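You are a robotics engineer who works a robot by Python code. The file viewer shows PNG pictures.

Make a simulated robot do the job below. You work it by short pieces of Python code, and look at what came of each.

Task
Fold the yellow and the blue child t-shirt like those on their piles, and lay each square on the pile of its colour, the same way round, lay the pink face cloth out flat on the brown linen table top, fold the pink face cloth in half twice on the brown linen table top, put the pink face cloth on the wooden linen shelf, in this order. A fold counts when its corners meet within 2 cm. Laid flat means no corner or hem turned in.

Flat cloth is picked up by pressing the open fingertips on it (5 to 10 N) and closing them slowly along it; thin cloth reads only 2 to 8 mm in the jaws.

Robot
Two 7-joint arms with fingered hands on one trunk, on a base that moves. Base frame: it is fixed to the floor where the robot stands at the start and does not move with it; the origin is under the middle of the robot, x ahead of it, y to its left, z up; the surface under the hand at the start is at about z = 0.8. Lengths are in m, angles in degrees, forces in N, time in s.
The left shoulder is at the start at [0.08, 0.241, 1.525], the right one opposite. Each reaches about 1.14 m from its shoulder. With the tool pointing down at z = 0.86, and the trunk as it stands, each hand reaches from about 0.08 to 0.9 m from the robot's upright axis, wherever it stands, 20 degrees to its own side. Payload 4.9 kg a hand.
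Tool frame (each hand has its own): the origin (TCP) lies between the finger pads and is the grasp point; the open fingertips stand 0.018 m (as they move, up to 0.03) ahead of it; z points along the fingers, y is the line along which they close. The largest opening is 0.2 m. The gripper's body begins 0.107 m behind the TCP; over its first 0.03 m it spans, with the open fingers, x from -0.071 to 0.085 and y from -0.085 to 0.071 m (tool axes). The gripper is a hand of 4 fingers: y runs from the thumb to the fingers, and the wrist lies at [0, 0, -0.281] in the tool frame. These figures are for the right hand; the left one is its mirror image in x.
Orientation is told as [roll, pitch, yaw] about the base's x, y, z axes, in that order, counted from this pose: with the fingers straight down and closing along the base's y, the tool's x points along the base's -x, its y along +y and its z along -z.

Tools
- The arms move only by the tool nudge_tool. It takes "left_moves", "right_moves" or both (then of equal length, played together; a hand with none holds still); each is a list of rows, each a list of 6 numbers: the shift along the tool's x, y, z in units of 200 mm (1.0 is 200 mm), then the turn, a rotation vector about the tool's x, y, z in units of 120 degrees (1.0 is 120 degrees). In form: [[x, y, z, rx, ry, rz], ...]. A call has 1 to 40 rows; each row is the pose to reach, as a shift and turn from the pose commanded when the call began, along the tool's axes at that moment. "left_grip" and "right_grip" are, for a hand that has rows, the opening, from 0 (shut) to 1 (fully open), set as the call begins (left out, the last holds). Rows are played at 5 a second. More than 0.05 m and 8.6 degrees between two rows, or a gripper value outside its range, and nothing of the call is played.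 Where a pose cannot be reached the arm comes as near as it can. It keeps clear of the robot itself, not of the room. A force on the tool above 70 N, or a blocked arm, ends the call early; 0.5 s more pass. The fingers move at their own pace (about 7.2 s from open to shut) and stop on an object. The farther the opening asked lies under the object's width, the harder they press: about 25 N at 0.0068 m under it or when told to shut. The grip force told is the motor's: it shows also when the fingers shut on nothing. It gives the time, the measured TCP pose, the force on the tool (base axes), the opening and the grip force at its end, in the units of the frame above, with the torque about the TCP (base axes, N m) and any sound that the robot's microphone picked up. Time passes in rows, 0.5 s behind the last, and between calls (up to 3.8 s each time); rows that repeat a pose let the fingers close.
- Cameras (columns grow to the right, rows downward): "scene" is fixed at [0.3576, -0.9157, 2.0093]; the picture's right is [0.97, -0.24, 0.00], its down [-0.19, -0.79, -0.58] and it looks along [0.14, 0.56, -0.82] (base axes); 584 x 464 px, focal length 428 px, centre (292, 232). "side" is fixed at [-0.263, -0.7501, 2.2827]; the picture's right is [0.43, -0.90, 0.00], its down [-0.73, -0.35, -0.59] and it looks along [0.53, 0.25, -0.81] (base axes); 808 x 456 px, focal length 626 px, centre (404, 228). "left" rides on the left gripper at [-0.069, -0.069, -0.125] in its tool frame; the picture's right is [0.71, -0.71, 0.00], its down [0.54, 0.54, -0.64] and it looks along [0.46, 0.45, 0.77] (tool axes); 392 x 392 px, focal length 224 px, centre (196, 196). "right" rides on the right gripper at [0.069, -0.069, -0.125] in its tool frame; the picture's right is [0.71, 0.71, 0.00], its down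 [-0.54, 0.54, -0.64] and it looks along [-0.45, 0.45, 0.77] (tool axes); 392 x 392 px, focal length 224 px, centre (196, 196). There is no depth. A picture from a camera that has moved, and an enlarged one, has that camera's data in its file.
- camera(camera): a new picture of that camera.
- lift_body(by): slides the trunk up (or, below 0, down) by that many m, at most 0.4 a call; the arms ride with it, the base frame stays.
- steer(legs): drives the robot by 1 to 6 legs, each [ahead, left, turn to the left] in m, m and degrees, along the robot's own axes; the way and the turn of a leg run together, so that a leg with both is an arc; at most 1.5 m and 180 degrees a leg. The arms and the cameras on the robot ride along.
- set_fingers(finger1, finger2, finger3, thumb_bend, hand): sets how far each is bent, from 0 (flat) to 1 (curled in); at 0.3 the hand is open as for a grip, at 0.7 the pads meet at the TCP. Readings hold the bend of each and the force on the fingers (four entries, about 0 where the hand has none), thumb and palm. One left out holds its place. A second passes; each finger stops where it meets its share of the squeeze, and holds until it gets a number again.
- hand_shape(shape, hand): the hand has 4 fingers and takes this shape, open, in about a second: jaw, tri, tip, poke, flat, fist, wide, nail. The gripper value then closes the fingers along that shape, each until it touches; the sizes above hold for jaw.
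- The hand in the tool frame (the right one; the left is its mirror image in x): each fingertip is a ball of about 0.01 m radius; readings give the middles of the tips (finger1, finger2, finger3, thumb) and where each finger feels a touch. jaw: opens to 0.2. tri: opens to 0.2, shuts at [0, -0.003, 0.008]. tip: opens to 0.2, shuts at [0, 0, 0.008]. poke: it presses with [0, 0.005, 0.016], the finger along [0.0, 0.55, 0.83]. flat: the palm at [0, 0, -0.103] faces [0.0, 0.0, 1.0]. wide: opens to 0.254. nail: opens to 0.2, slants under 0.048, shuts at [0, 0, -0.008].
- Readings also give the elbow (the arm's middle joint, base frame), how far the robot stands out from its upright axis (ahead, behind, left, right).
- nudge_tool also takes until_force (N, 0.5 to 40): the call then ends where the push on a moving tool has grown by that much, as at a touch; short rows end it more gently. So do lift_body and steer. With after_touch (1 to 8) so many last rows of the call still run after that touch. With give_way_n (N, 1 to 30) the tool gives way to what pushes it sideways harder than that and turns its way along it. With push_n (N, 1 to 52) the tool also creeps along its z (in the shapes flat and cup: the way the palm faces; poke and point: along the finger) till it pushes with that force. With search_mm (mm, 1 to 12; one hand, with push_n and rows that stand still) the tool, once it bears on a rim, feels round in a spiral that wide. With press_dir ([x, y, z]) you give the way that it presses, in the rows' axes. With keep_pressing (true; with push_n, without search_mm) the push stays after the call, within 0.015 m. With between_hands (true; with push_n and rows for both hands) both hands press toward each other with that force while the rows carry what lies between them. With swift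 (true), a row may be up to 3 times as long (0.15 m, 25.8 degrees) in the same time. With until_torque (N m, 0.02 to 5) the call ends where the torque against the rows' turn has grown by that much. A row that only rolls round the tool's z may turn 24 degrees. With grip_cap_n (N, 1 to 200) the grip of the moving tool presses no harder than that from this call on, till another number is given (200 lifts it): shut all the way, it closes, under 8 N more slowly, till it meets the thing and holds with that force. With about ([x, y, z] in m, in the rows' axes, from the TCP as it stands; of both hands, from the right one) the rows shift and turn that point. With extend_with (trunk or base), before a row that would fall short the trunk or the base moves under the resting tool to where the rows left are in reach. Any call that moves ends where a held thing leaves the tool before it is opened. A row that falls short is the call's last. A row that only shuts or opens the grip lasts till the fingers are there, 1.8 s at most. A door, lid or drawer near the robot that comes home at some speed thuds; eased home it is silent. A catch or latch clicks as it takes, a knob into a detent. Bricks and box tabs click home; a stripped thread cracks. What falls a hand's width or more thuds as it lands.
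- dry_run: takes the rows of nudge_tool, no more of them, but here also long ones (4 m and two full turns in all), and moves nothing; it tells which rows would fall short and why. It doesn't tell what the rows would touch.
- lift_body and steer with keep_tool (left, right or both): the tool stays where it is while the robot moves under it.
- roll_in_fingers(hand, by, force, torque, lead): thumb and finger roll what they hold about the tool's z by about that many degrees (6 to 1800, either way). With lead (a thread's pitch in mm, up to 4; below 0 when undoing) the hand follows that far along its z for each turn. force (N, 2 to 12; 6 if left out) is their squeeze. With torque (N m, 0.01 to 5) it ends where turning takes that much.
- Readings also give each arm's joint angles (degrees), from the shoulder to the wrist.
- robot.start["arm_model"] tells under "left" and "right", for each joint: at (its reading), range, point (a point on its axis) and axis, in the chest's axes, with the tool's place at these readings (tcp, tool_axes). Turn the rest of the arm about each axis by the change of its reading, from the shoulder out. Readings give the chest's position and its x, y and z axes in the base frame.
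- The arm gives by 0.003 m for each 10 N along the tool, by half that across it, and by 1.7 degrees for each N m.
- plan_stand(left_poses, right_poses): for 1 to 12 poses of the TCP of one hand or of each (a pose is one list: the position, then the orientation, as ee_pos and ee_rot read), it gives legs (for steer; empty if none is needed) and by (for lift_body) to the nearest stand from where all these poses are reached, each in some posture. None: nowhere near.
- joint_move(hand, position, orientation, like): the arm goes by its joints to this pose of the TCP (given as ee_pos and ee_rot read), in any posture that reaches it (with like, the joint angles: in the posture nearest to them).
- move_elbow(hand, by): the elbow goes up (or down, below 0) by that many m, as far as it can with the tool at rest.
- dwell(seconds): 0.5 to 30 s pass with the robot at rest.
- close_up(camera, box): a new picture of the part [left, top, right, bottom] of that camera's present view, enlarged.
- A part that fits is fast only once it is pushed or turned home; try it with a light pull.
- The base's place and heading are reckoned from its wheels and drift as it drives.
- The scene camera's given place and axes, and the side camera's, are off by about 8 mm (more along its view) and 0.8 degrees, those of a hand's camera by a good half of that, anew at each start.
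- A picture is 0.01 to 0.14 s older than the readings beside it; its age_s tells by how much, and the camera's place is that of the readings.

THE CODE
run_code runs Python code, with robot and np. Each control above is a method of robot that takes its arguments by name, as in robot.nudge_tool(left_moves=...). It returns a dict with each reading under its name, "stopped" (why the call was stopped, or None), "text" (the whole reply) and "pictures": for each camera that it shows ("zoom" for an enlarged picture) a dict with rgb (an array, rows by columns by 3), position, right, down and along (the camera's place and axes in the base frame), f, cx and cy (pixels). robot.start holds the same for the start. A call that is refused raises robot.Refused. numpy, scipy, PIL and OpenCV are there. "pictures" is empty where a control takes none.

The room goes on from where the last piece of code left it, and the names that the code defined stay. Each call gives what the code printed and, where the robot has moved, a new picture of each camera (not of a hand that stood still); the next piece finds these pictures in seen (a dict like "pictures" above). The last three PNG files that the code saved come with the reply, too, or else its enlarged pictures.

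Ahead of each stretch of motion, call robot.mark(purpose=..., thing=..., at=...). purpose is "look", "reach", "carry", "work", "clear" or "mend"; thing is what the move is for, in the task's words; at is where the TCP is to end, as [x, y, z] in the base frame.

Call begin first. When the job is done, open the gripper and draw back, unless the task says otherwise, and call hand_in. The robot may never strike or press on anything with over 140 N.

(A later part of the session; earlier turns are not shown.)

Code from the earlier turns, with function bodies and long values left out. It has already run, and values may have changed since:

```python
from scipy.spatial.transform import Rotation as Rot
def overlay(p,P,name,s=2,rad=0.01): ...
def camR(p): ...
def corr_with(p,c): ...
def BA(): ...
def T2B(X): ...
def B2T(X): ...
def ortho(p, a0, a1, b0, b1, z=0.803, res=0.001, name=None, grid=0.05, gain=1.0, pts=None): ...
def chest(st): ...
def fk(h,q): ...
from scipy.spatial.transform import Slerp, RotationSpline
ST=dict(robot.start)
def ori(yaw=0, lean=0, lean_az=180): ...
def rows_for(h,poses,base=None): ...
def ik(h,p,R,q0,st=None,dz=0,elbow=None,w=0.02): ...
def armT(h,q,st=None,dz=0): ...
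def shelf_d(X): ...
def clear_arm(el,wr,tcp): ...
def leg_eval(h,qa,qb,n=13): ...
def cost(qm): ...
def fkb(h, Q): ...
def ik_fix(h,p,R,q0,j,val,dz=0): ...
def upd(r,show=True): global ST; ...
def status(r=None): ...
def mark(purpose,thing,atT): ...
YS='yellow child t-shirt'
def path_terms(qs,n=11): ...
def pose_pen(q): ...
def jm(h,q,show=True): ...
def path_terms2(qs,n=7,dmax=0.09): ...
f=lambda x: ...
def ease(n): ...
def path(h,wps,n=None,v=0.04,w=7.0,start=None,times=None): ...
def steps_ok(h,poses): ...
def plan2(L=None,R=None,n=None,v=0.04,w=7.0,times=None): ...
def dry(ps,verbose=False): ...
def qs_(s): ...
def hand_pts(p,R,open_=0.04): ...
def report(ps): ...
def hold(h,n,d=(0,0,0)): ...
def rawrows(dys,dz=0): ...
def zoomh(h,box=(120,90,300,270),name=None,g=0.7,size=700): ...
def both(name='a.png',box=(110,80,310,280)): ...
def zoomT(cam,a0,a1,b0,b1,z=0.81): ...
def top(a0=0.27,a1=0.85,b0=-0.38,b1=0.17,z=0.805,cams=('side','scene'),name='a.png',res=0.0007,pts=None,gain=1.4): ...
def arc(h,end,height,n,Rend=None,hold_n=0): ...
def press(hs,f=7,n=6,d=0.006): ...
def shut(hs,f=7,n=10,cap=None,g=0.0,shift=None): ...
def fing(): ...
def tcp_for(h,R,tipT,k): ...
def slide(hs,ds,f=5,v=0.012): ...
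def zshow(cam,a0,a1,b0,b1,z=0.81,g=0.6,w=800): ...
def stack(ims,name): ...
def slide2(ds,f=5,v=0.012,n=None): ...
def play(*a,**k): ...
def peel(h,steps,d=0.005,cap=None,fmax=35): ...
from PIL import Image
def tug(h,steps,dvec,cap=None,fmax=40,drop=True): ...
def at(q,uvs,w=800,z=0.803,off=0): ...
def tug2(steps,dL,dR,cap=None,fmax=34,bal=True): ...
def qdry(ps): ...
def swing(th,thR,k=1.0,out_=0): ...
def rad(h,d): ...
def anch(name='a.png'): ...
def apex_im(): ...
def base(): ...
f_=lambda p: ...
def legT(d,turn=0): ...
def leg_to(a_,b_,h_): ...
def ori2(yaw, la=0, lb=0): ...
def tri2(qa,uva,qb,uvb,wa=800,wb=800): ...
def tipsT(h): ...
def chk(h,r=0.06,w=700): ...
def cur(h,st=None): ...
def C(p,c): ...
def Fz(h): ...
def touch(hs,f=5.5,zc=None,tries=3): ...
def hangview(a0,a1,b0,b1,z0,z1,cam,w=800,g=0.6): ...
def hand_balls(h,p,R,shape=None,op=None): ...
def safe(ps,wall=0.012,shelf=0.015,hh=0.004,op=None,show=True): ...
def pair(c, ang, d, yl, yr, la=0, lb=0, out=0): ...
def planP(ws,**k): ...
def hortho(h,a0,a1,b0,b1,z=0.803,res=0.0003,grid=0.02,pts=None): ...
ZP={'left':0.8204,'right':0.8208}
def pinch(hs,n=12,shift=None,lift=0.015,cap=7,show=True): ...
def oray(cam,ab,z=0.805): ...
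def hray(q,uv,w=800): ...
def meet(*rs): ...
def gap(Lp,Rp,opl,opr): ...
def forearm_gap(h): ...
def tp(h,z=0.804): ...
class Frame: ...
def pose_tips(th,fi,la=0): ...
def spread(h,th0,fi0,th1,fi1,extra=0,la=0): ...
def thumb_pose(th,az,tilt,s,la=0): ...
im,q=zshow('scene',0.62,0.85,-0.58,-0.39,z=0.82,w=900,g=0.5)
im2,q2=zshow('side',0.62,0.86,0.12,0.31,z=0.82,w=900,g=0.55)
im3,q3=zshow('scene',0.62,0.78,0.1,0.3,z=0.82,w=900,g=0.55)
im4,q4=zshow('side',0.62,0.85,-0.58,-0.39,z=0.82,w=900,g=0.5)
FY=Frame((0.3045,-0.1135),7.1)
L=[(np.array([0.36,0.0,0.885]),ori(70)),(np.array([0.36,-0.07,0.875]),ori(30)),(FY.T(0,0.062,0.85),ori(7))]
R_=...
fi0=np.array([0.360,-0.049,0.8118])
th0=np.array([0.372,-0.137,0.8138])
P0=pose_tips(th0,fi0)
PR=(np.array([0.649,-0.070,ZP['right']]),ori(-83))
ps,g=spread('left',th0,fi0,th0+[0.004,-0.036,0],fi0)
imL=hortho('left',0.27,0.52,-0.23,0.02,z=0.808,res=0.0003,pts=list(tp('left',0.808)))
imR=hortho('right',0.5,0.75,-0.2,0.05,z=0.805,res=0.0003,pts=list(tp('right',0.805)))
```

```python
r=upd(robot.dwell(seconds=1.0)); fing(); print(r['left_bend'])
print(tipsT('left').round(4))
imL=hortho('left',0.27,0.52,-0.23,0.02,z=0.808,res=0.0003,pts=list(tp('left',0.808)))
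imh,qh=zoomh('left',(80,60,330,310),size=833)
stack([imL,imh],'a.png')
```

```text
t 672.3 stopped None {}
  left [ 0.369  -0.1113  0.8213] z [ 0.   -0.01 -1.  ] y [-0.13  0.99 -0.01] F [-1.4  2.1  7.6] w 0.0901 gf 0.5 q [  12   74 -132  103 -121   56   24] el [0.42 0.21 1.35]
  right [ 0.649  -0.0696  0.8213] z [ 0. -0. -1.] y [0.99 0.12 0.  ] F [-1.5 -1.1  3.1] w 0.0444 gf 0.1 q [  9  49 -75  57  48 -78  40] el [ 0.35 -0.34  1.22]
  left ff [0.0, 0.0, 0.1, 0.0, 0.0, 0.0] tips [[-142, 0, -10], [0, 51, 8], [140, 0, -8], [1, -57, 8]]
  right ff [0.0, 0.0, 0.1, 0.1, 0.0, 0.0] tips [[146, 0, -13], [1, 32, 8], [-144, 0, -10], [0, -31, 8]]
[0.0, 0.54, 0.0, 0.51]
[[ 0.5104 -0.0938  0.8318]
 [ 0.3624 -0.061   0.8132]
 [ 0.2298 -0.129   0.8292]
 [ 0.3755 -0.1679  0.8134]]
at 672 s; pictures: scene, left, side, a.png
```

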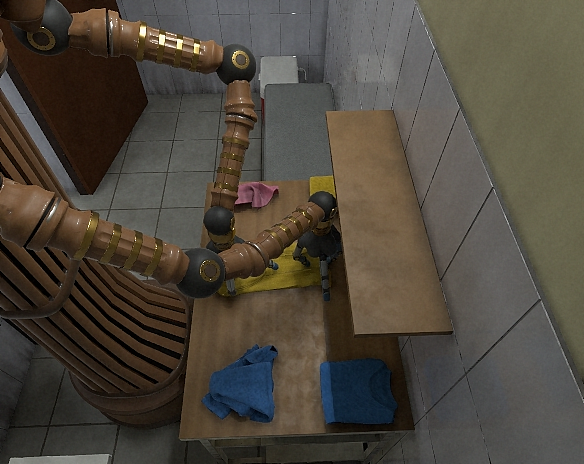

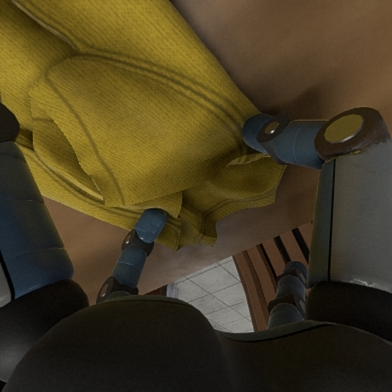

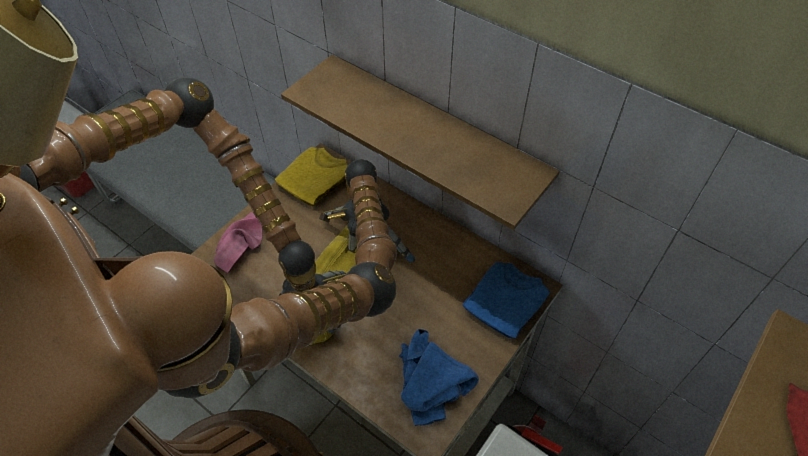

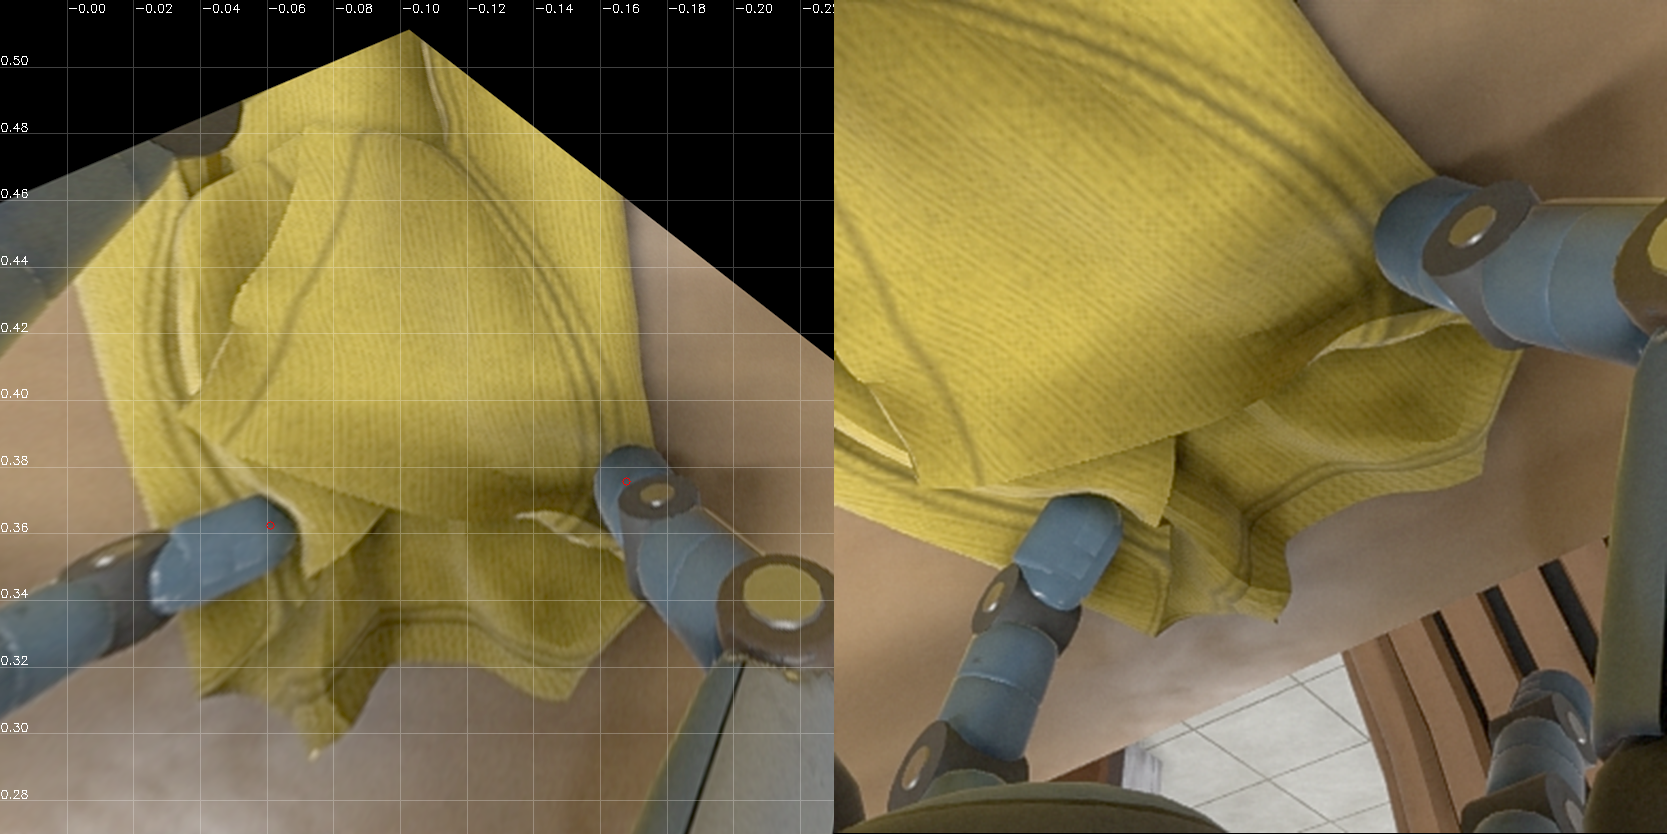

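```python
qs=top(0.26,0.87,-0.58,0.32,res=0.001)
im1,q1=zshow('side',0.27,0.75,-0.28,0.08); im2,q2=zshow('scene',0.27,0.75,-0.28,0.08)
stack([im1,im2],'b.png')
```

```text
at 672 s; pictures: a.png, b.png
```

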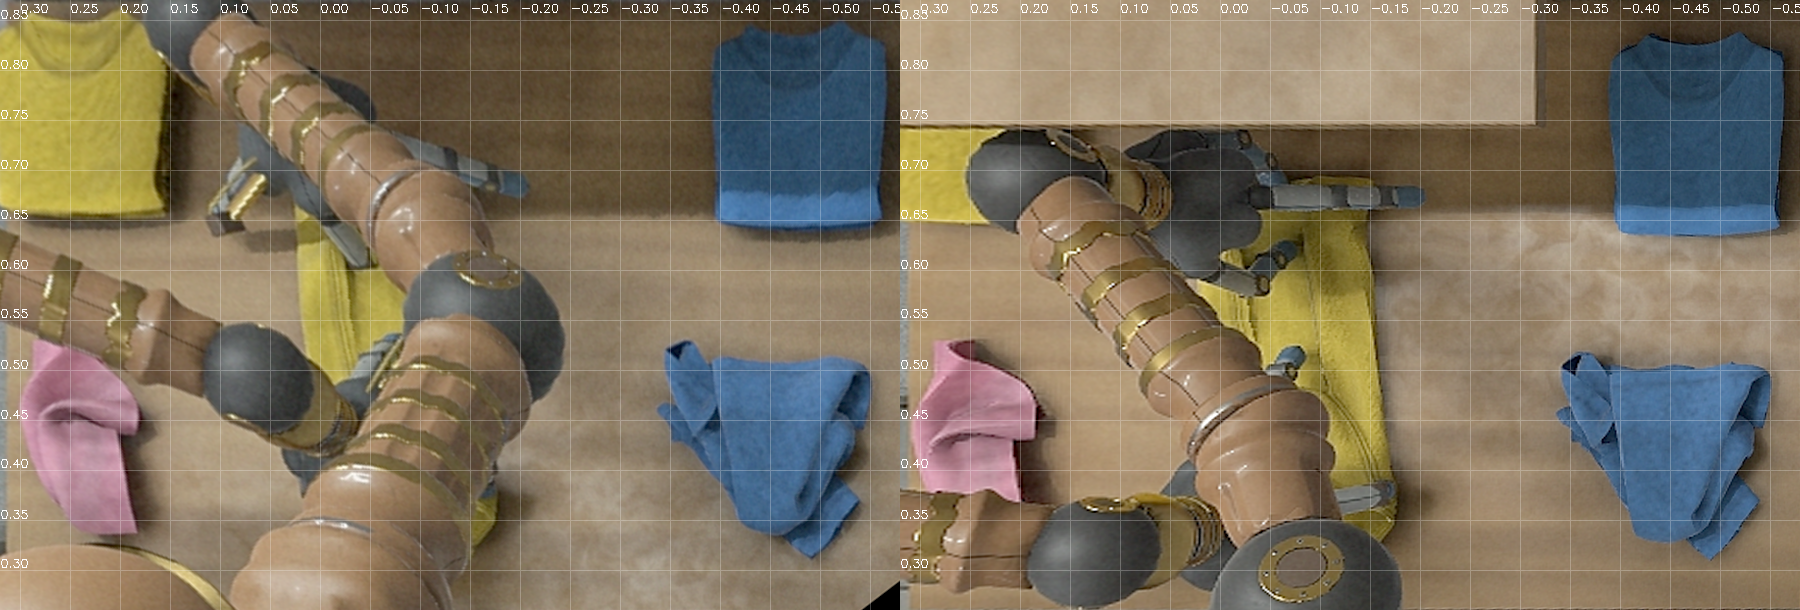

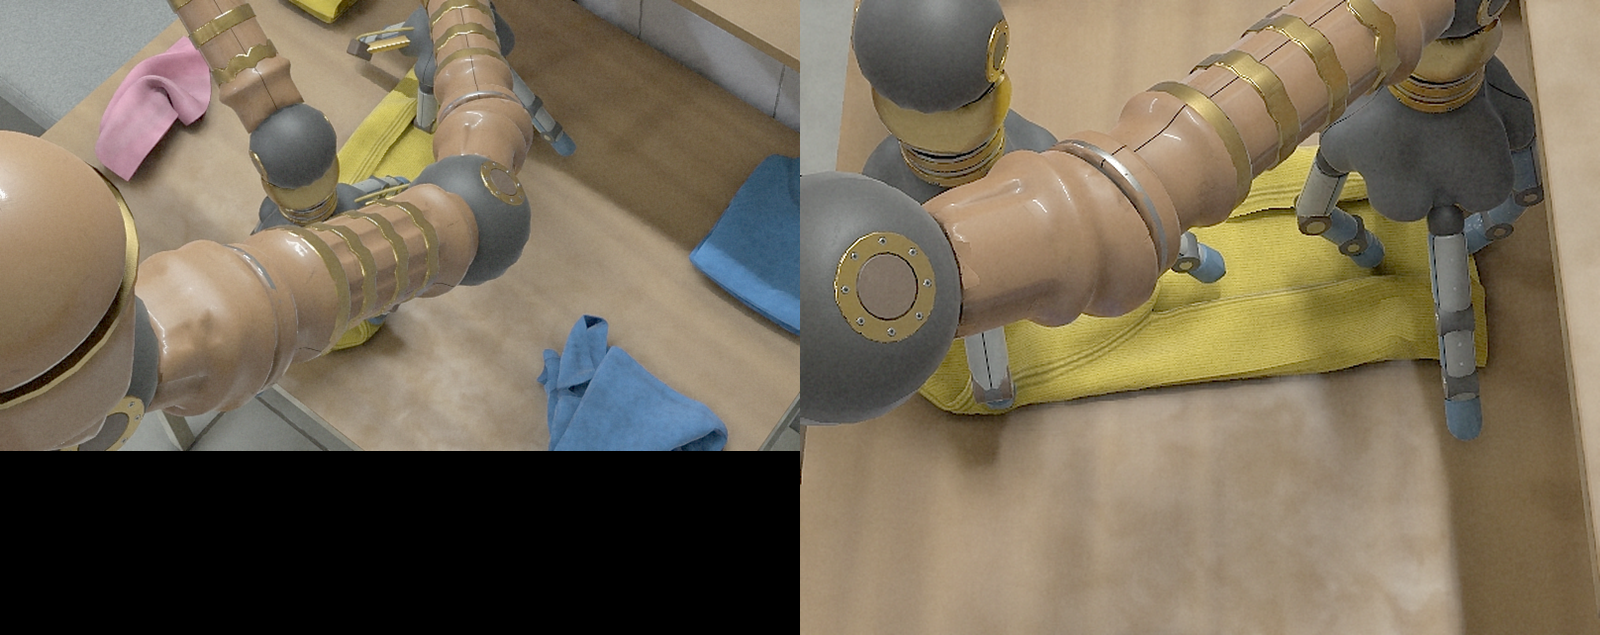

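```python
status()
i1,q1=zoomh('left',box=(60,40,340,320),size=800); i2,q2=zoomh('right',box=(20,20,372,372),size=800)
stack([i1,i2],'a.png')
Image.fromarray(hortho('left',0.27,0.55,-0.24,0.04,res=0.00035,pts=tp('left'))).save('b.png')
```

```text
left [ 0.369  -0.1113  0.8213] z [ 0.   -0.01 -1.  ] y [-0.13  0.99 -0.01] F [-1.4  2.1  7.6] w 0.0901 gf 0.5 q [  12   74 -132  103 -121   56   24] el [0.42 0.21 1.35]
  right [ 0.649  -0.0696  0.8213] z [ 0. -0. -1.] y [0.99 0.12 0.  ] F [-1.5 -1.1  3.1] w 0.0444 gf 0.1 q [  9  49 -75  57  48 -78  40] el [ 0.35 -0.34  1.22]
at 672 s; pictures: a.png, b.png
```

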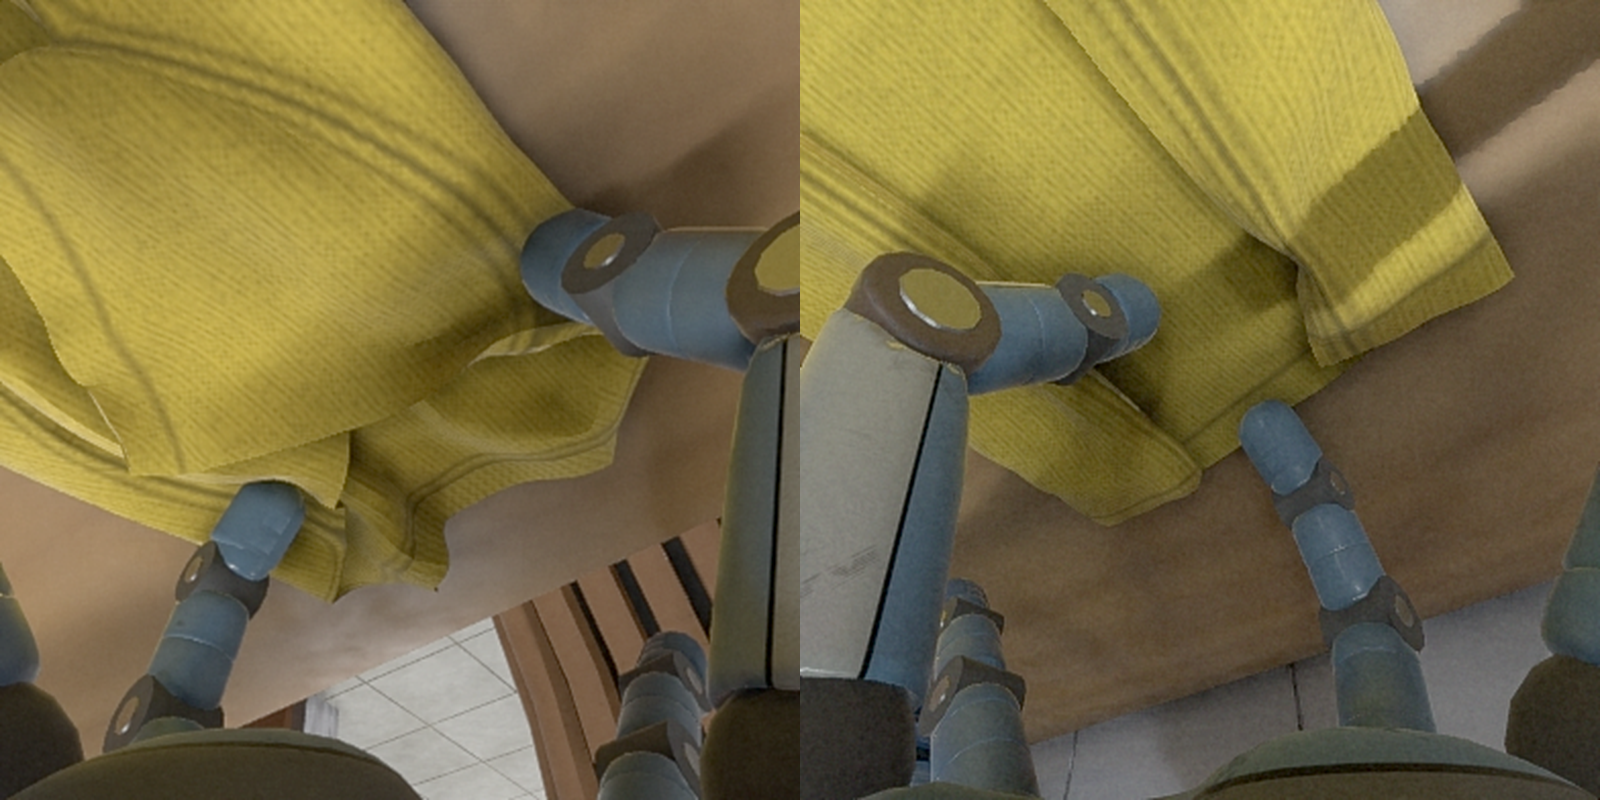

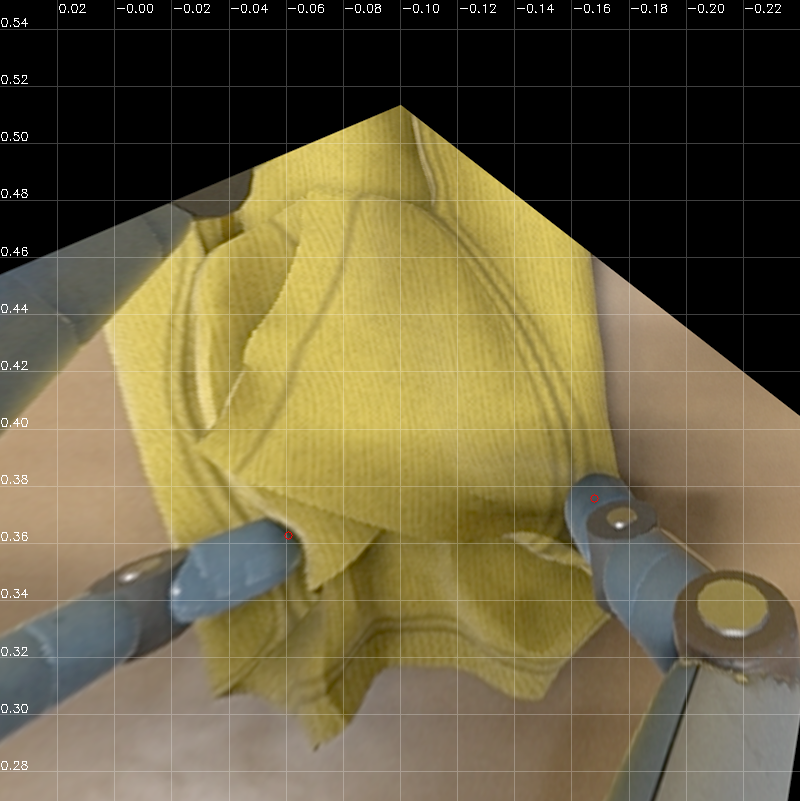

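```python
p,R=cur('left')
end=np.array([0.372,-0.095,0.885])
mark('mend',YS,end)
ps=plan2(L=[(p+[0,0,0.025],R),(end,R)],v=0.025)
safe(ps); play(ps)
i1,q1=zoomh('left',box=(60,40,340,320),size=800)
stack([i1,hortho('left',0.27,0.55,-0.24,0.04,res=0.00035,pts=tp('left'))],'a.png')
```

```text
left 4 rows; wall gap 0.346 shelf gap 0.255 zmin 0.817
hand-hand gap 0.036
t 673.6 stopped None {}
  left [ 0.3717 -0.0942  0.8829] z [ 0.   -0.02 -1.  ] y [-0.13  0.99 -0.02] F [-1.1 -0.3 -0.6] w 0.1051 gf 0.0 q [  16   80 -130  112 -119   58   24] el [0.43 0.24 1.4 ]
  right [ 0.6491 -0.0696  0.8213] z [ 0. -0. -1.] y [0.99 0.12 0.  ] F [-1.7 -1.3  3.2] w 0.0451 gf 0.1 q [  9  49 -75  57  48 -78  40] el [ 0.35 -0.35  1.22]
at 674 s; pictures: scene, left, side, a.png
```

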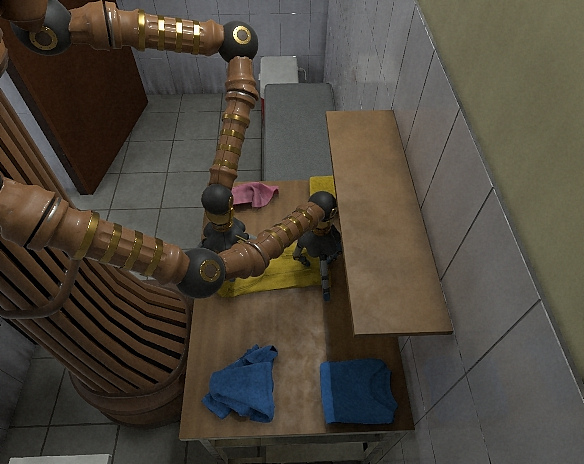

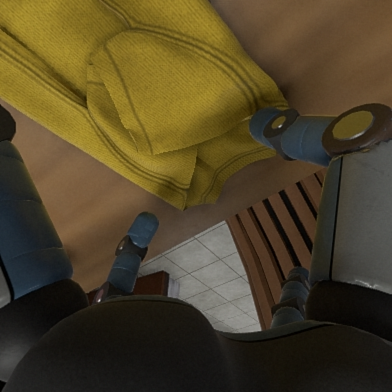

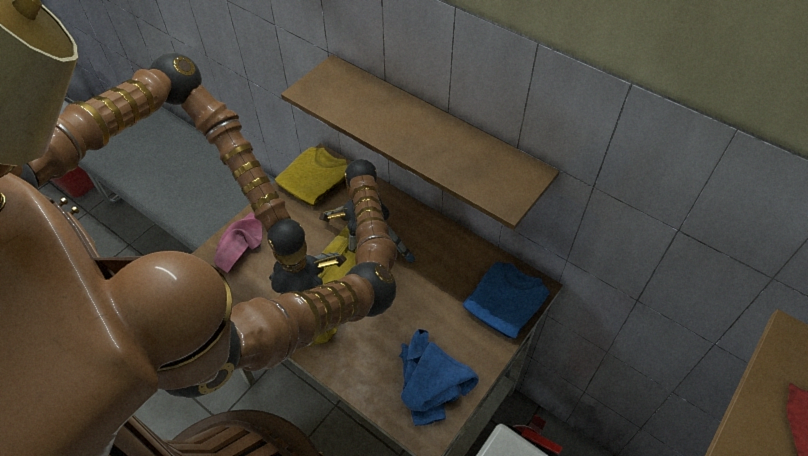

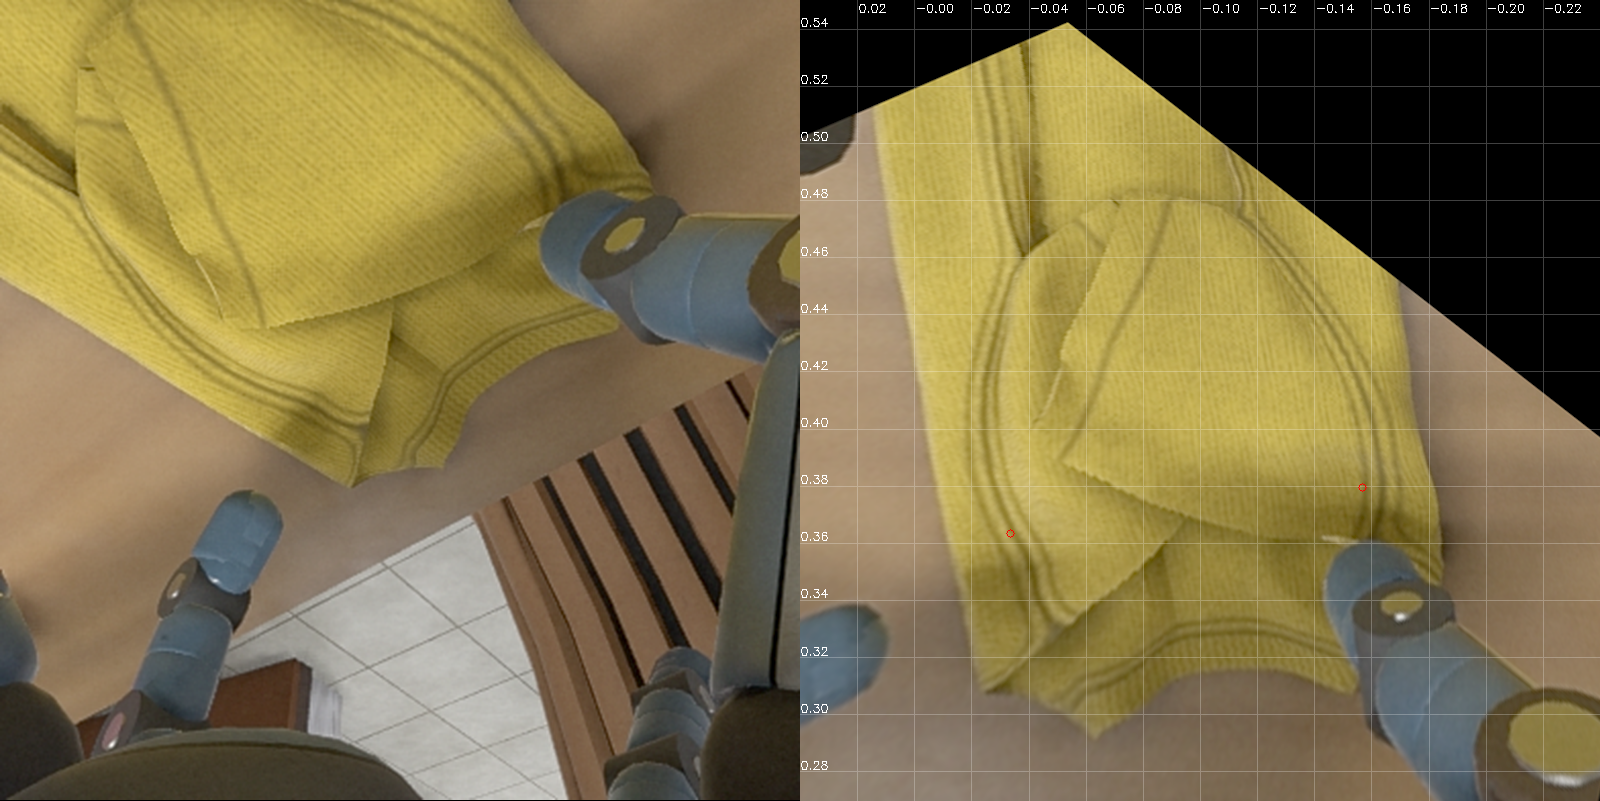

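```python
FY=Frame((0.300,-0.1085),8.0)
for yaw in (97,-83):
    y2=90 if yaw>0 else -90
    ws=[(np.array([0.50,0.26,0.93]),ori(yaw*0.5+3.5)),(np.array([0.50,0.26,0.93]),ori(yaw)),(np.array([0.48,-0.08,0.821]),ori(yaw)),(np.array([0.40,-0.09,1.03]),ori2(yaw,-30)),(np.array([0.60,0.22,1.05]),ori2(y2,-65)),(np.array([0.83,0.22,1.0]),ori2(y2,-68)),(np.array([0.66,0.22,0.865]),ori2(y2,-35))]
    r=robot.dry_run(left_moves=rows_for('left',ws)); print(yaw,r['text'][:900])
    print([ (round(float((shelf_d(hand_balls('left',p,R,op=0.005)[0])-hand_balls('left',p,R,op=0.005)[1]).min()),3)) for p,R in ws])
```

```text
97 left hand would fall short: row 5, 6, 7 (row 5: joint 3, 5 at its end (1 is at the shoulder); short by 0.207 m and 22.0 degrees; another posture of the arm reaches the last pose; with extend_with the robot looks for a place from which the rows are in reach)
left fingertips at the last pose, as now bent (base frame): [[0.712, 0.219, 0.875], [0.644, 0.084, 0.822], [0.654, -0.065, 0.873], [0.743, 0.064, 0.893]]
[0.129, 0.137, 0.166, 0.24, 0.089, 0.048, 0.15]
-83 left hand would fall short: row 5, 6, 7 (row 5: joint 3, 5 at its end (1 is at the shoulder); short by 0.204 m and 22.0 degrees; another posture of the arm reaches the last pose; with extend_with the robot looks for a place from which the rows are in reach)
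left fingertips at the last pose, as now bent (base frame): [[0.652, -0.066, 0.875], [0.743, 0.064, 0.893], [0.712, 0.217, 0.874], [0.644, 0.084, 0.822]]
[0.137, 0.137, 0.166, 0.24, 0.089, 0.048, 0.15]
at 674 s; pictures: scene, side
```

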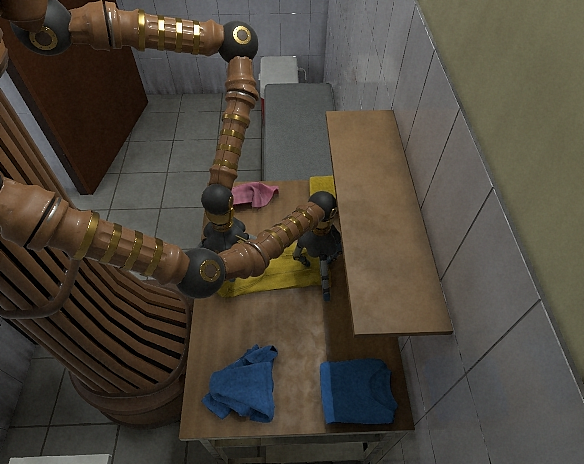

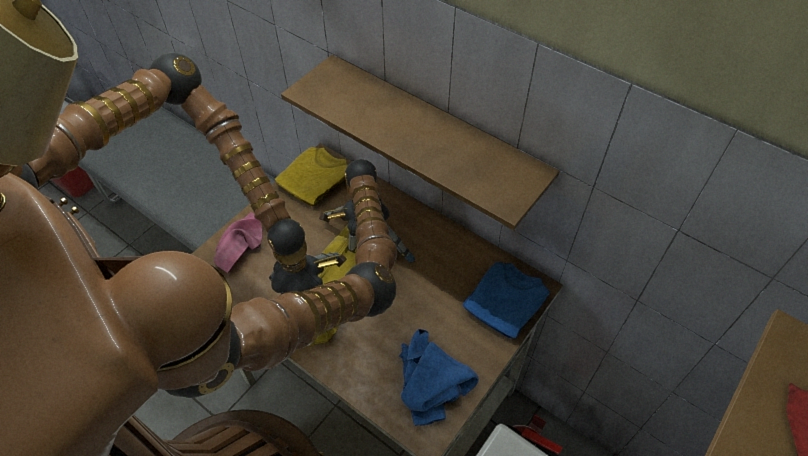

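```python
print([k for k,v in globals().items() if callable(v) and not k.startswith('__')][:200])
am=robot.start['arm_model']
for h in ('left','right'):
    print(h)
    m=am[h]
    if isinstance(m,dict):
        for k,v in m.items():
            if isinstance(v,list) and isinstance(v[0],dict):
                for j in v: print('  ',j)
            else: print('  ',k,v)
print([k for k in ST.keys()])
print({k:ST[k] for k in ST if 'chest' in k})
```

```text
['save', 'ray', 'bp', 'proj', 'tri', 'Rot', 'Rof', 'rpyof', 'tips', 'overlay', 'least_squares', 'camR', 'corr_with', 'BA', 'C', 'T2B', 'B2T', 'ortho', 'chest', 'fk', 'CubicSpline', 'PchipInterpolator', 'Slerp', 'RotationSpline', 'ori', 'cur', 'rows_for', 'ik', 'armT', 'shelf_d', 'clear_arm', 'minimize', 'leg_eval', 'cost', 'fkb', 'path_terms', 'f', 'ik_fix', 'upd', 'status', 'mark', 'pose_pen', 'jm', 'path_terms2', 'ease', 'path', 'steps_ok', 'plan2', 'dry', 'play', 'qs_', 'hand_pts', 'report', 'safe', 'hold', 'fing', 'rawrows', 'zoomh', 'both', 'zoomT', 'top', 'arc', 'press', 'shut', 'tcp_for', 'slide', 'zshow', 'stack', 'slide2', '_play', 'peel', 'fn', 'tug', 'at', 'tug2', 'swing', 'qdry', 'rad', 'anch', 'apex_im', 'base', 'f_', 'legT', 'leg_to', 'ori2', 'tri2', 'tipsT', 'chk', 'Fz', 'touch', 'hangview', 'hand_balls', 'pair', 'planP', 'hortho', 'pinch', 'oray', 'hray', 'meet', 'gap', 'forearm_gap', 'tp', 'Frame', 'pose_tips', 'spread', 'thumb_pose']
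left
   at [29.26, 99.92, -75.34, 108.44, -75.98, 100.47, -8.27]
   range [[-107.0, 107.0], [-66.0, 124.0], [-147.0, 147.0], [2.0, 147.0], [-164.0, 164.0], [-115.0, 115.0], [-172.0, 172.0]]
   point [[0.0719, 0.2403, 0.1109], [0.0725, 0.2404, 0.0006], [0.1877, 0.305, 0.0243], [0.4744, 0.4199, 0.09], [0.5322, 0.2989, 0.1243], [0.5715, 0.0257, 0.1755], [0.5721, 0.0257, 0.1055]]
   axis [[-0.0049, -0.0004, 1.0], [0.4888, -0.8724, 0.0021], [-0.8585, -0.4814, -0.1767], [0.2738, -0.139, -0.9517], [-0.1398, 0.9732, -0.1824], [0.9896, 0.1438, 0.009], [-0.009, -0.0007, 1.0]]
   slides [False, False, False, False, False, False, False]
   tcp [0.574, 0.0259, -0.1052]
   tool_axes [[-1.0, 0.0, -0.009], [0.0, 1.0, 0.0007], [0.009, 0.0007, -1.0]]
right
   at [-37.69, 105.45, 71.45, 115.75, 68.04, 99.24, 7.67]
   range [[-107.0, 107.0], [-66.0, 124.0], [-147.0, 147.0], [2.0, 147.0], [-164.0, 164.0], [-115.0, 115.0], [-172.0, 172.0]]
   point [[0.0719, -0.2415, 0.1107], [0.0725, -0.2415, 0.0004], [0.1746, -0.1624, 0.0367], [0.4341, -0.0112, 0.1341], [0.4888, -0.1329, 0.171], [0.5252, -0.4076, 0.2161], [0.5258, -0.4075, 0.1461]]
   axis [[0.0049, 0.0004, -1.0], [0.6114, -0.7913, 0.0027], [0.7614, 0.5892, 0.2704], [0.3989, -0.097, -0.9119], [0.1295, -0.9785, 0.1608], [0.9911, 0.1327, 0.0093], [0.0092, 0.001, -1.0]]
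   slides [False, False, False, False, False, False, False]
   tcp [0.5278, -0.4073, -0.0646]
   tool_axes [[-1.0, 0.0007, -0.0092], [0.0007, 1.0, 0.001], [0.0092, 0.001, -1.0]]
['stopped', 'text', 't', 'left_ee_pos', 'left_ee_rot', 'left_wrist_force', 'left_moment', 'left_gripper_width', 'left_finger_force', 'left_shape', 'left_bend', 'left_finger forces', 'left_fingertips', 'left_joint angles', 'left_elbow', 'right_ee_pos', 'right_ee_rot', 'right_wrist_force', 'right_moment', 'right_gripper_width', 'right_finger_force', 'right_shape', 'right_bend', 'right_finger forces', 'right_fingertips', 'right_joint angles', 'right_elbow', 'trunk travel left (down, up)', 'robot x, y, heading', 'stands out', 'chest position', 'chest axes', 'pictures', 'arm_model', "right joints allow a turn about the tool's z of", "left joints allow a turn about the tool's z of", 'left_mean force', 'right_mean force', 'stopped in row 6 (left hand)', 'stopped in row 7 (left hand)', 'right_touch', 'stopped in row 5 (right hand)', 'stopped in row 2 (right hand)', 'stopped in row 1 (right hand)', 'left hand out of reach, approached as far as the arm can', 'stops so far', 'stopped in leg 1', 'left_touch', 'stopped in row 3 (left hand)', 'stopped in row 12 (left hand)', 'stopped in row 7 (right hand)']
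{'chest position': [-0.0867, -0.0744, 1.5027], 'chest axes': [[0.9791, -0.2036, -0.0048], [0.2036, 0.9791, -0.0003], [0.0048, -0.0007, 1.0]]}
at 674 s; pictures: none, as the robot has not moved
```

```python
def follow(h,ws,q0=None,n=4,show=True):
    q=np.array(q0 if q0 is not None else ST[h+'_joint angles'],float); p0,R0_=cur(h) if q0 is None else ws[0]
    for p,R in ws:
        sl=Slerp([0,1],Rot.from_matrix([R0_,R]))
        for i in range(1,n+1):
            q,P,e=ik(h,p0+(p-p0)*i/n,sl(i/n).as_matrix(),q)
        p0,R0_=p,R
        w=p+R@np.array([0,0,-0.281]); Pf=w+np.outer(np.linspace(0,1,30),P[3]-w)
        if show: print(p.round(2),q.round(0),'el',P[3].round(2),'err %.3f'%e,'fa gap %.3f'%(shelf_d(Pf).min()-0.046))
    return q
for lean in (45,55,65):
    yaw=97;y2=90
    ws=[(np.array([0.50,0.26,0.93]),ori(50)),(np.array([0.50,0.26,0.93]),ori(yaw)),(np.array([0.48,-0.08,0.821]),ori(yaw)),(np.array([0.42,-0.09,1.03]),ori2(yaw,0)),(np.array([0.55,0.22,1.05]),ori2(y2,-10)),(np.array([0.70,0.22,1.03]),ori2(y2,-lean+10)),(np.array([0.83,0.22,0.99]),ori2(y2,-lean)),(np.array([0.66,0.22,0.865]),ori2(y2,-25))]
    r=robot.dry_run(left_moves=rows_for('left',ws)); print(lean,r['text'].split('\n')[0][:300])
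    print([ (round(float((shelf_d(hand_balls('left',p,R,op=0.005)[0])-hand_balls('left',p,R,op=0.005)[1]).min()),3)) for p,R in ws])
    follow('left',ws)
```

```text
45 every row is in reach
[0.127, 0.137, 0.166, 0.172, 0.066, -0.017, -0.0, 0.103]
[0.5  0.26 0.93] [  53.   92. -133.  105. -101.   48.   16.] el [0.3  0.49 1.49] err 0.000 fa gap 0.137
[0.5  0.26 0.93] [  56.   89. -129.  105. -104.   53.   62.] el [0.28 0.5  1.47] err 0.000 fa gap 0.137
[ 0.48 -0.08  0.82] [  20.   69. -123.   90. -115.   60.   90.] el [0.4  0.26 1.32] err 0.000 fa gap 0.166
[ 0.42 -0.09  1.03] [  25.   84. -112.  117. -106.   73.  103.] el [0.42 0.3  1.44] err 0.000 fa gap 0.232
[0.55 0.22 1.05] [  57.   95. -118.  115. -108.   58.   63.] el [0.27 0.51 1.52] err 0.000 fa gap 0.167
[0.7  0.22 1.03] [  55.   84. -117.  104. -141.   50.   74.] el [0.28 0.49 1.44] err 0.000 fa gap 0.103
[0.83 0.22 0.99] [  46.   75. -114.   81. -151.   38.   74.] el [0.33 0.43 1.37] err 0.000 fa gap -0.000
[0.66 0.22 0.86] [  50.   74. -125.   90. -138.   44.   69.] el [0.3  0.46 1.36] err 0.000 fa gap 0.103
55 left hand would fall short: row 7 (row 7: joint 5 at its end (1 is at the shoulder); short by 0.075 m and 6.0 degrees; another posture of the arm reaches the last pose; with extend_with the robot looks for a place from which the rows are in reach)
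[0.127, 0.137, 0.166, 0.172, 0.066, 0.007, 0.03, 0.103]
[0.5  0.26 0.93] [  53.   92. -133.  105. -101.   48.   16.] el [0.3  0.49 1.49] err 0.000 fa gap 0.137
[0.5  0.26 0.93] [  56.   89. -129.  105. -104.   53.   62.] el [0.28 0.5  1.47] err 0.000 fa gap 0.137
[ 0.48 -0.08  0.82] [  20.   69. -123.   90. -115.   60.   90.] el [0.4  0.26 1.32] err 0.000 fa gap 0.166
[ 0.42 -0.09  1.03] [  25.   84. -112.  117. -106.   73.  103.] el [0.42 0.3  1.44] err 0.000 fa gap 0.232
[0.55 0.22 1.05] [  57.   95. -118.  115. -108.   58.   63.] el [0.27 0.51 1.52] err 0.000 fa gap 0.167
[0.7  0.22 1.03] [  60.   77. -117.  108. -159.   51.   80.] el [0.25 0.51 1.39] err 0.000 fa gap 0.131
[0.83 0.22 0.99] [  54.   45.  -84.   83. -164.   42.   38.] el [0.22 0.39 1.19] err 0.004 fa gap 0.037
[0.66 0.22 0.86] [  64.   43.  -95.   90. -151.   66.   33.] el [0.17 0.4  1.17] err 0.000 fa gap 0.103
65 left hand would fall short: row 6, 7, 8 (row 6: joint 5 at its end (1 is at the shoulder); short by 0.026 m and 8.0 degrees; another posture of the arm reaches the last pose; with extend_with the robot looks for a place from which the rows are in reach)
[0.127, 0.137, 0.166, 0.172, 0.066, 0.033, 0.053, 0.103]
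[0.5  0.26 0.93] [  53.   92. -133.  105. -101.   48.   16.] el [0.3  0.49 1.49] err 0.000 fa gap 0.137
[0.5  0.26 0.93] [  56.   89. -129.  105. -104.   53.   62.] el [0.28 0.5  1.47] err 0.000 fa gap 0.137
[ 0.48 -0.08  0.82] [  20.   69. -123.   90. -115.   60.   90.] el [0.4  0.26 1.32] err 0.000 fa gap 0.166
[ 0.42 -0.09  1.03] [  25.   84. -112.  117. -106.   73.  103.] el [0.42 0.3  1.44] err 0.000 fa gap 0.232
[0.55 0.22 1.05] [  57.   95. -118.  115. -108.   58.   63.] el [0.27 0.51 1.52] err 0.000 fa gap 0.167
[0.7  0.22 1.03] [  78.   22.  -83.  108. -164.   56.   12.] el [0.08 0.31 1.09] err 0.007 fa gap 0.161
[0.83 0.22 0.99] [ -40.   30.   72.   83. -164.   41.  -51.] el [0.21 0.03 1.12] err 0.000 fa gap 0.078
[0.66 0.22 0.86] [  63.   48. -100.   90. -148.   62.   39.] el [0.19 0.42 1.2 ] err 0.000 fa gap 0.103
at 674 s; pictures: scene, side
```

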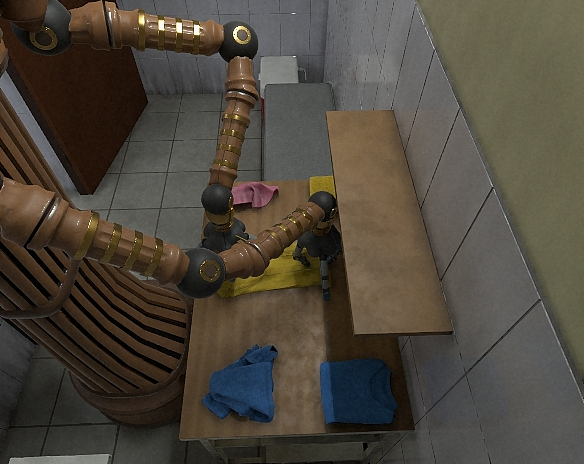

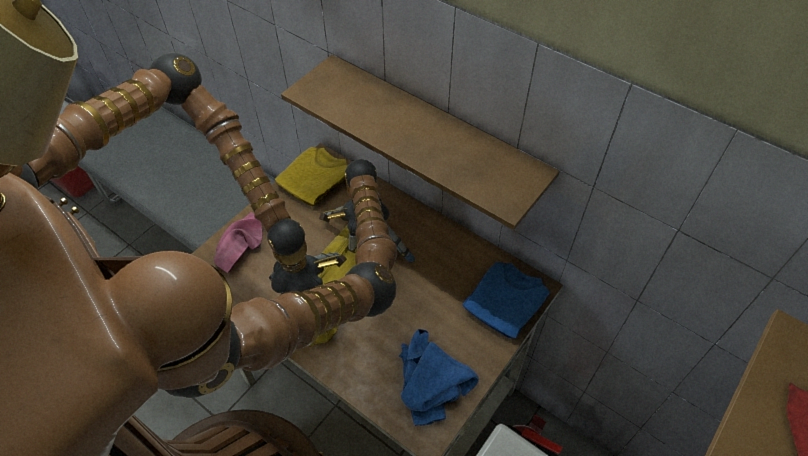

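```python
def follow(h,ws,q0=None,n=4,show=True,dzs=None):
    q=np.array(q0 if q0 is not None else ST[h+'_joint angles'],float); p0,R0_=cur(h) if q0 is None else ws[0]; d0=0
    for k,(p,R) in enumerate(ws):
        sl=Slerp([0,1],Rot.from_matrix([R0_,R])); d1=dzs[k] if dzs else 0
        for i in range(1,n+1):
            q,P,e=ik(h,p0+(p-p0)*i/n,sl(i/n).as_matrix(),q,dz=d0+(d1-d0)*i/n)
        p0,R0_,d0=p,R,d1
        w=p+R@np.array([0,0,-0.281]); Pf=w+np.outer(np.linspace(0,1,30),P[3]-w)
        if show: print(p.round(2),q.round(0),'el',P[3].round(2),'err %.3f'%e,'fa gap %.3f'%(shelf_d(Pf).min()-0.046))
    return q
for lean,dz in ((62,-0.15),(62,-0.22),(62,-0.3)):
    yaw=97;y2=90
    ws=[(np.array([0.50,0.26,0.93]),ori(50)),(np.array([0.50,0.26,0.93]),ori(yaw)),(np.array([0.48,-0.08,0.821]),ori(yaw)),(np.array([0.42,-0.09,1.03]),ori2(yaw,0)),(np.array([0.55,0.22,1.05]),ori2(y2,-10)),(np.array([0.55,0.22,1.05]),ori2(y2,-10)),(np.array([0.70,0.22,1.03]),ori2(y2,-lean+10)),(np.array([0.83,0.22,0.99]),ori2(y2,-lean)),(np.array([0.66,0.22,0.865]),ori2(y2,-25))]
    print(lean,dz); follow('left',ws,dzs=[0,0,0,0,0,dz,dz,dz,dz])
```

```text
62 -0.15
[0.5  0.26 0.93] [  53.   92. -133.  105. -101.   48.   16.] el [0.3  0.49 1.49] err 0.000 fa gap 0.137
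[0.5  0.26 0.93] [  56.   89. -129.  105. -104.   53.   62.] el [0.28 0.5  1.47] err 0.000 fa gap 0.137
[ 0.48 -0.08  0.82] [  20.   69. -123.   90. -115.   60.   90.] el [0.4  0.26 1.32] err 0.000 fa gap 0.166
[ 0.42 -0.09  1.03] [  25.   84. -112.  117. -106.   73.  103.] el [0.42 0.3  1.44] err 0.000 fa gap 0.232
[0.55 0.22 1.05] [  57.   95. -118.  115. -108.   58.   63.] el [0.27 0.51 1.52] err 0.000 fa gap 0.167
[0.55 0.22 1.05] [  62.  106. -105.  120.  -92.   64.   58.] el [0.24 0.51 1.47] err 0.000 fa gap 0.167
[0.7  0.22 1.03] [  64.   86. -108.  120. -156.   56.   81.] el [0.23 0.53 1.31] err 0.000 fa gap 0.152
[0.83 0.22 0.99] [  58.   53.  -84.   97. -164.   50.   45.] el [0.23 0.43 1.09] err 0.004 fa gap 0.066
[0.66 0.22 0.86] [  63.   55.  -92.  105. -141.   78.   40.] el [0.2  0.46 1.09] err 0.000 fa gap 0.103
62 -0.22
[0.5  0.26 0.93] [  53.   92. -133.  105. -101.   48.   16.] el [0.3  0.49 1.49] err 0.000 fa gap 0.137
[0.5  0.26 0.93] [  56.   89. -129.  105. -104.   53.   62.] el [0.28 0.5  1.47] err 0.000 fa gap 0.137
[ 0.48 -0.08  0.82] [  20.   69. -123.   90. -115.   60.   90.] el [0.4  0.26 1.32] err 0.000 fa gap 0.166
[ 0.42 -0.09  1.03] [  25.   84. -112.  117. -106.   73.  103.] el [0.42 0.3  1.44] err 0.000 fa gap 0.232
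[0.55 0.22 1.05] [  57.   95. -118.  115. -108.   58.   63.] el [0.27 0.51 1.52] err 0.000 fa gap 0.167
[0.55 0.22 1.05] [ 64. 111. -98. 119. -84.  67.  55.] el [0.22 0.51 1.43] err 0.000 fa gap 0.167
[0.7  0.22 1.03] [  65.   92. -103.  122. -147.   57.   79.] el [0.23 0.54 1.29] err 0.000 fa gap 0.152
[0.83 0.22 0.99] [  56.   82. -104.  102. -163.   48.   80.] el [0.28 0.49 1.21] err 0.000 fa gap 0.066
[0.66 0.22 0.86] [  56.   91. -112.  109. -121.   56.   65.] el [0.28 0.5  1.27] err 0.000 fa gap 0.103
62 -0.3
[0.5  0.26 0.93] [  53.   92. -133.  105. -101.   48.   16.] el [0.3  0.49 1.49] err 0.000 fa gap 0.137
[0.5  0.26 0.93] [  56.   89. -129.  105. -104.   53.   62.] el [0.28 0.5  1.47] err 0.000 fa gap 0.137
[ 0.48 -0.08  0.82] [  20.   69. -123.   90. -115.   60.   90.] el [0.4  0.26 1.32] err 0.000 fa gap 0.166
[ 0.42 -0.09  1.03] [  25.   84. -112.  117. -106.   73.  103.] el [0.42 0.3  1.44] err 0.000 fa gap 0.232
[0.55 0.22 1.05] [  57.   95. -118.  115. -108.   58.   63.] el [0.27 0.51 1.52] err 0.000 fa gap 0.167
[0.55 0.22 1.05] [ 66. 115. -90. 117. -76.  73.  51.] el [0.21 0.5  1.39] err 0.000 fa gap 0.167
[0.7  0.22 1.03] [  66.   99.  -96.  123. -136.   58.   76.] el [0.22 0.54 1.27] err 0.000 fa gap 0.152
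[0.83 0.22 0.99] [  56.   89.  -99.  105. -154.   50.   77.] el [0.28 0.5  1.19] err 0.000 fa gap 0.066
[0.66 0.22 0.86] [  58.   96. -106.  112. -113.   59.   62.] el [0.27 0.51 1.24] err 0.000 fa gap 0.103
at 674 s; pictures: none, as the robot has not moved
```

```python
end=np.array([0.50,0.27,0.93])
mark('clear',YS,end)
ps=plan2(L=[(np.array([0.385,0.08,0.93]),ori(25)),(end,ori(97))],v=0.045)
safe(ps); play(ps,lg=0.055/0.2)
qs=top(0.26,0.87,-0.3,0.34,res=0.0008)
im,q=zoomh('left',box=(100,20,392,250),size=1000,name='b.png')
```

```text
left 18 rows; wall gap 0.270 shelf gap 0.139 zmin 0.871
hand-hand gap 0.034
t 677.8 stopped None {}
  left [0.4984 0.2709 0.9292] z [-0. -0. -1.] y [-0.99 -0.12  0.  ] F [-1.5  0.2  0.3] w 0.0551 gf 0.0 q [  58   87 -127  106 -106   56   61] el [0.27 0.51 1.46]
  right [ 0.6492 -0.0689  0.8215] z [ 0. -0. -1.] y [0.99 0.12 0.  ] F [-1.6 -1.1  3.1] w 0.0437 gf 0.0 q [  9  49 -75  57  48 -78  40] el [ 0.35 -0.35  1.22]
at 678 s; pictures: scene, left, side, a.png, b.png
```

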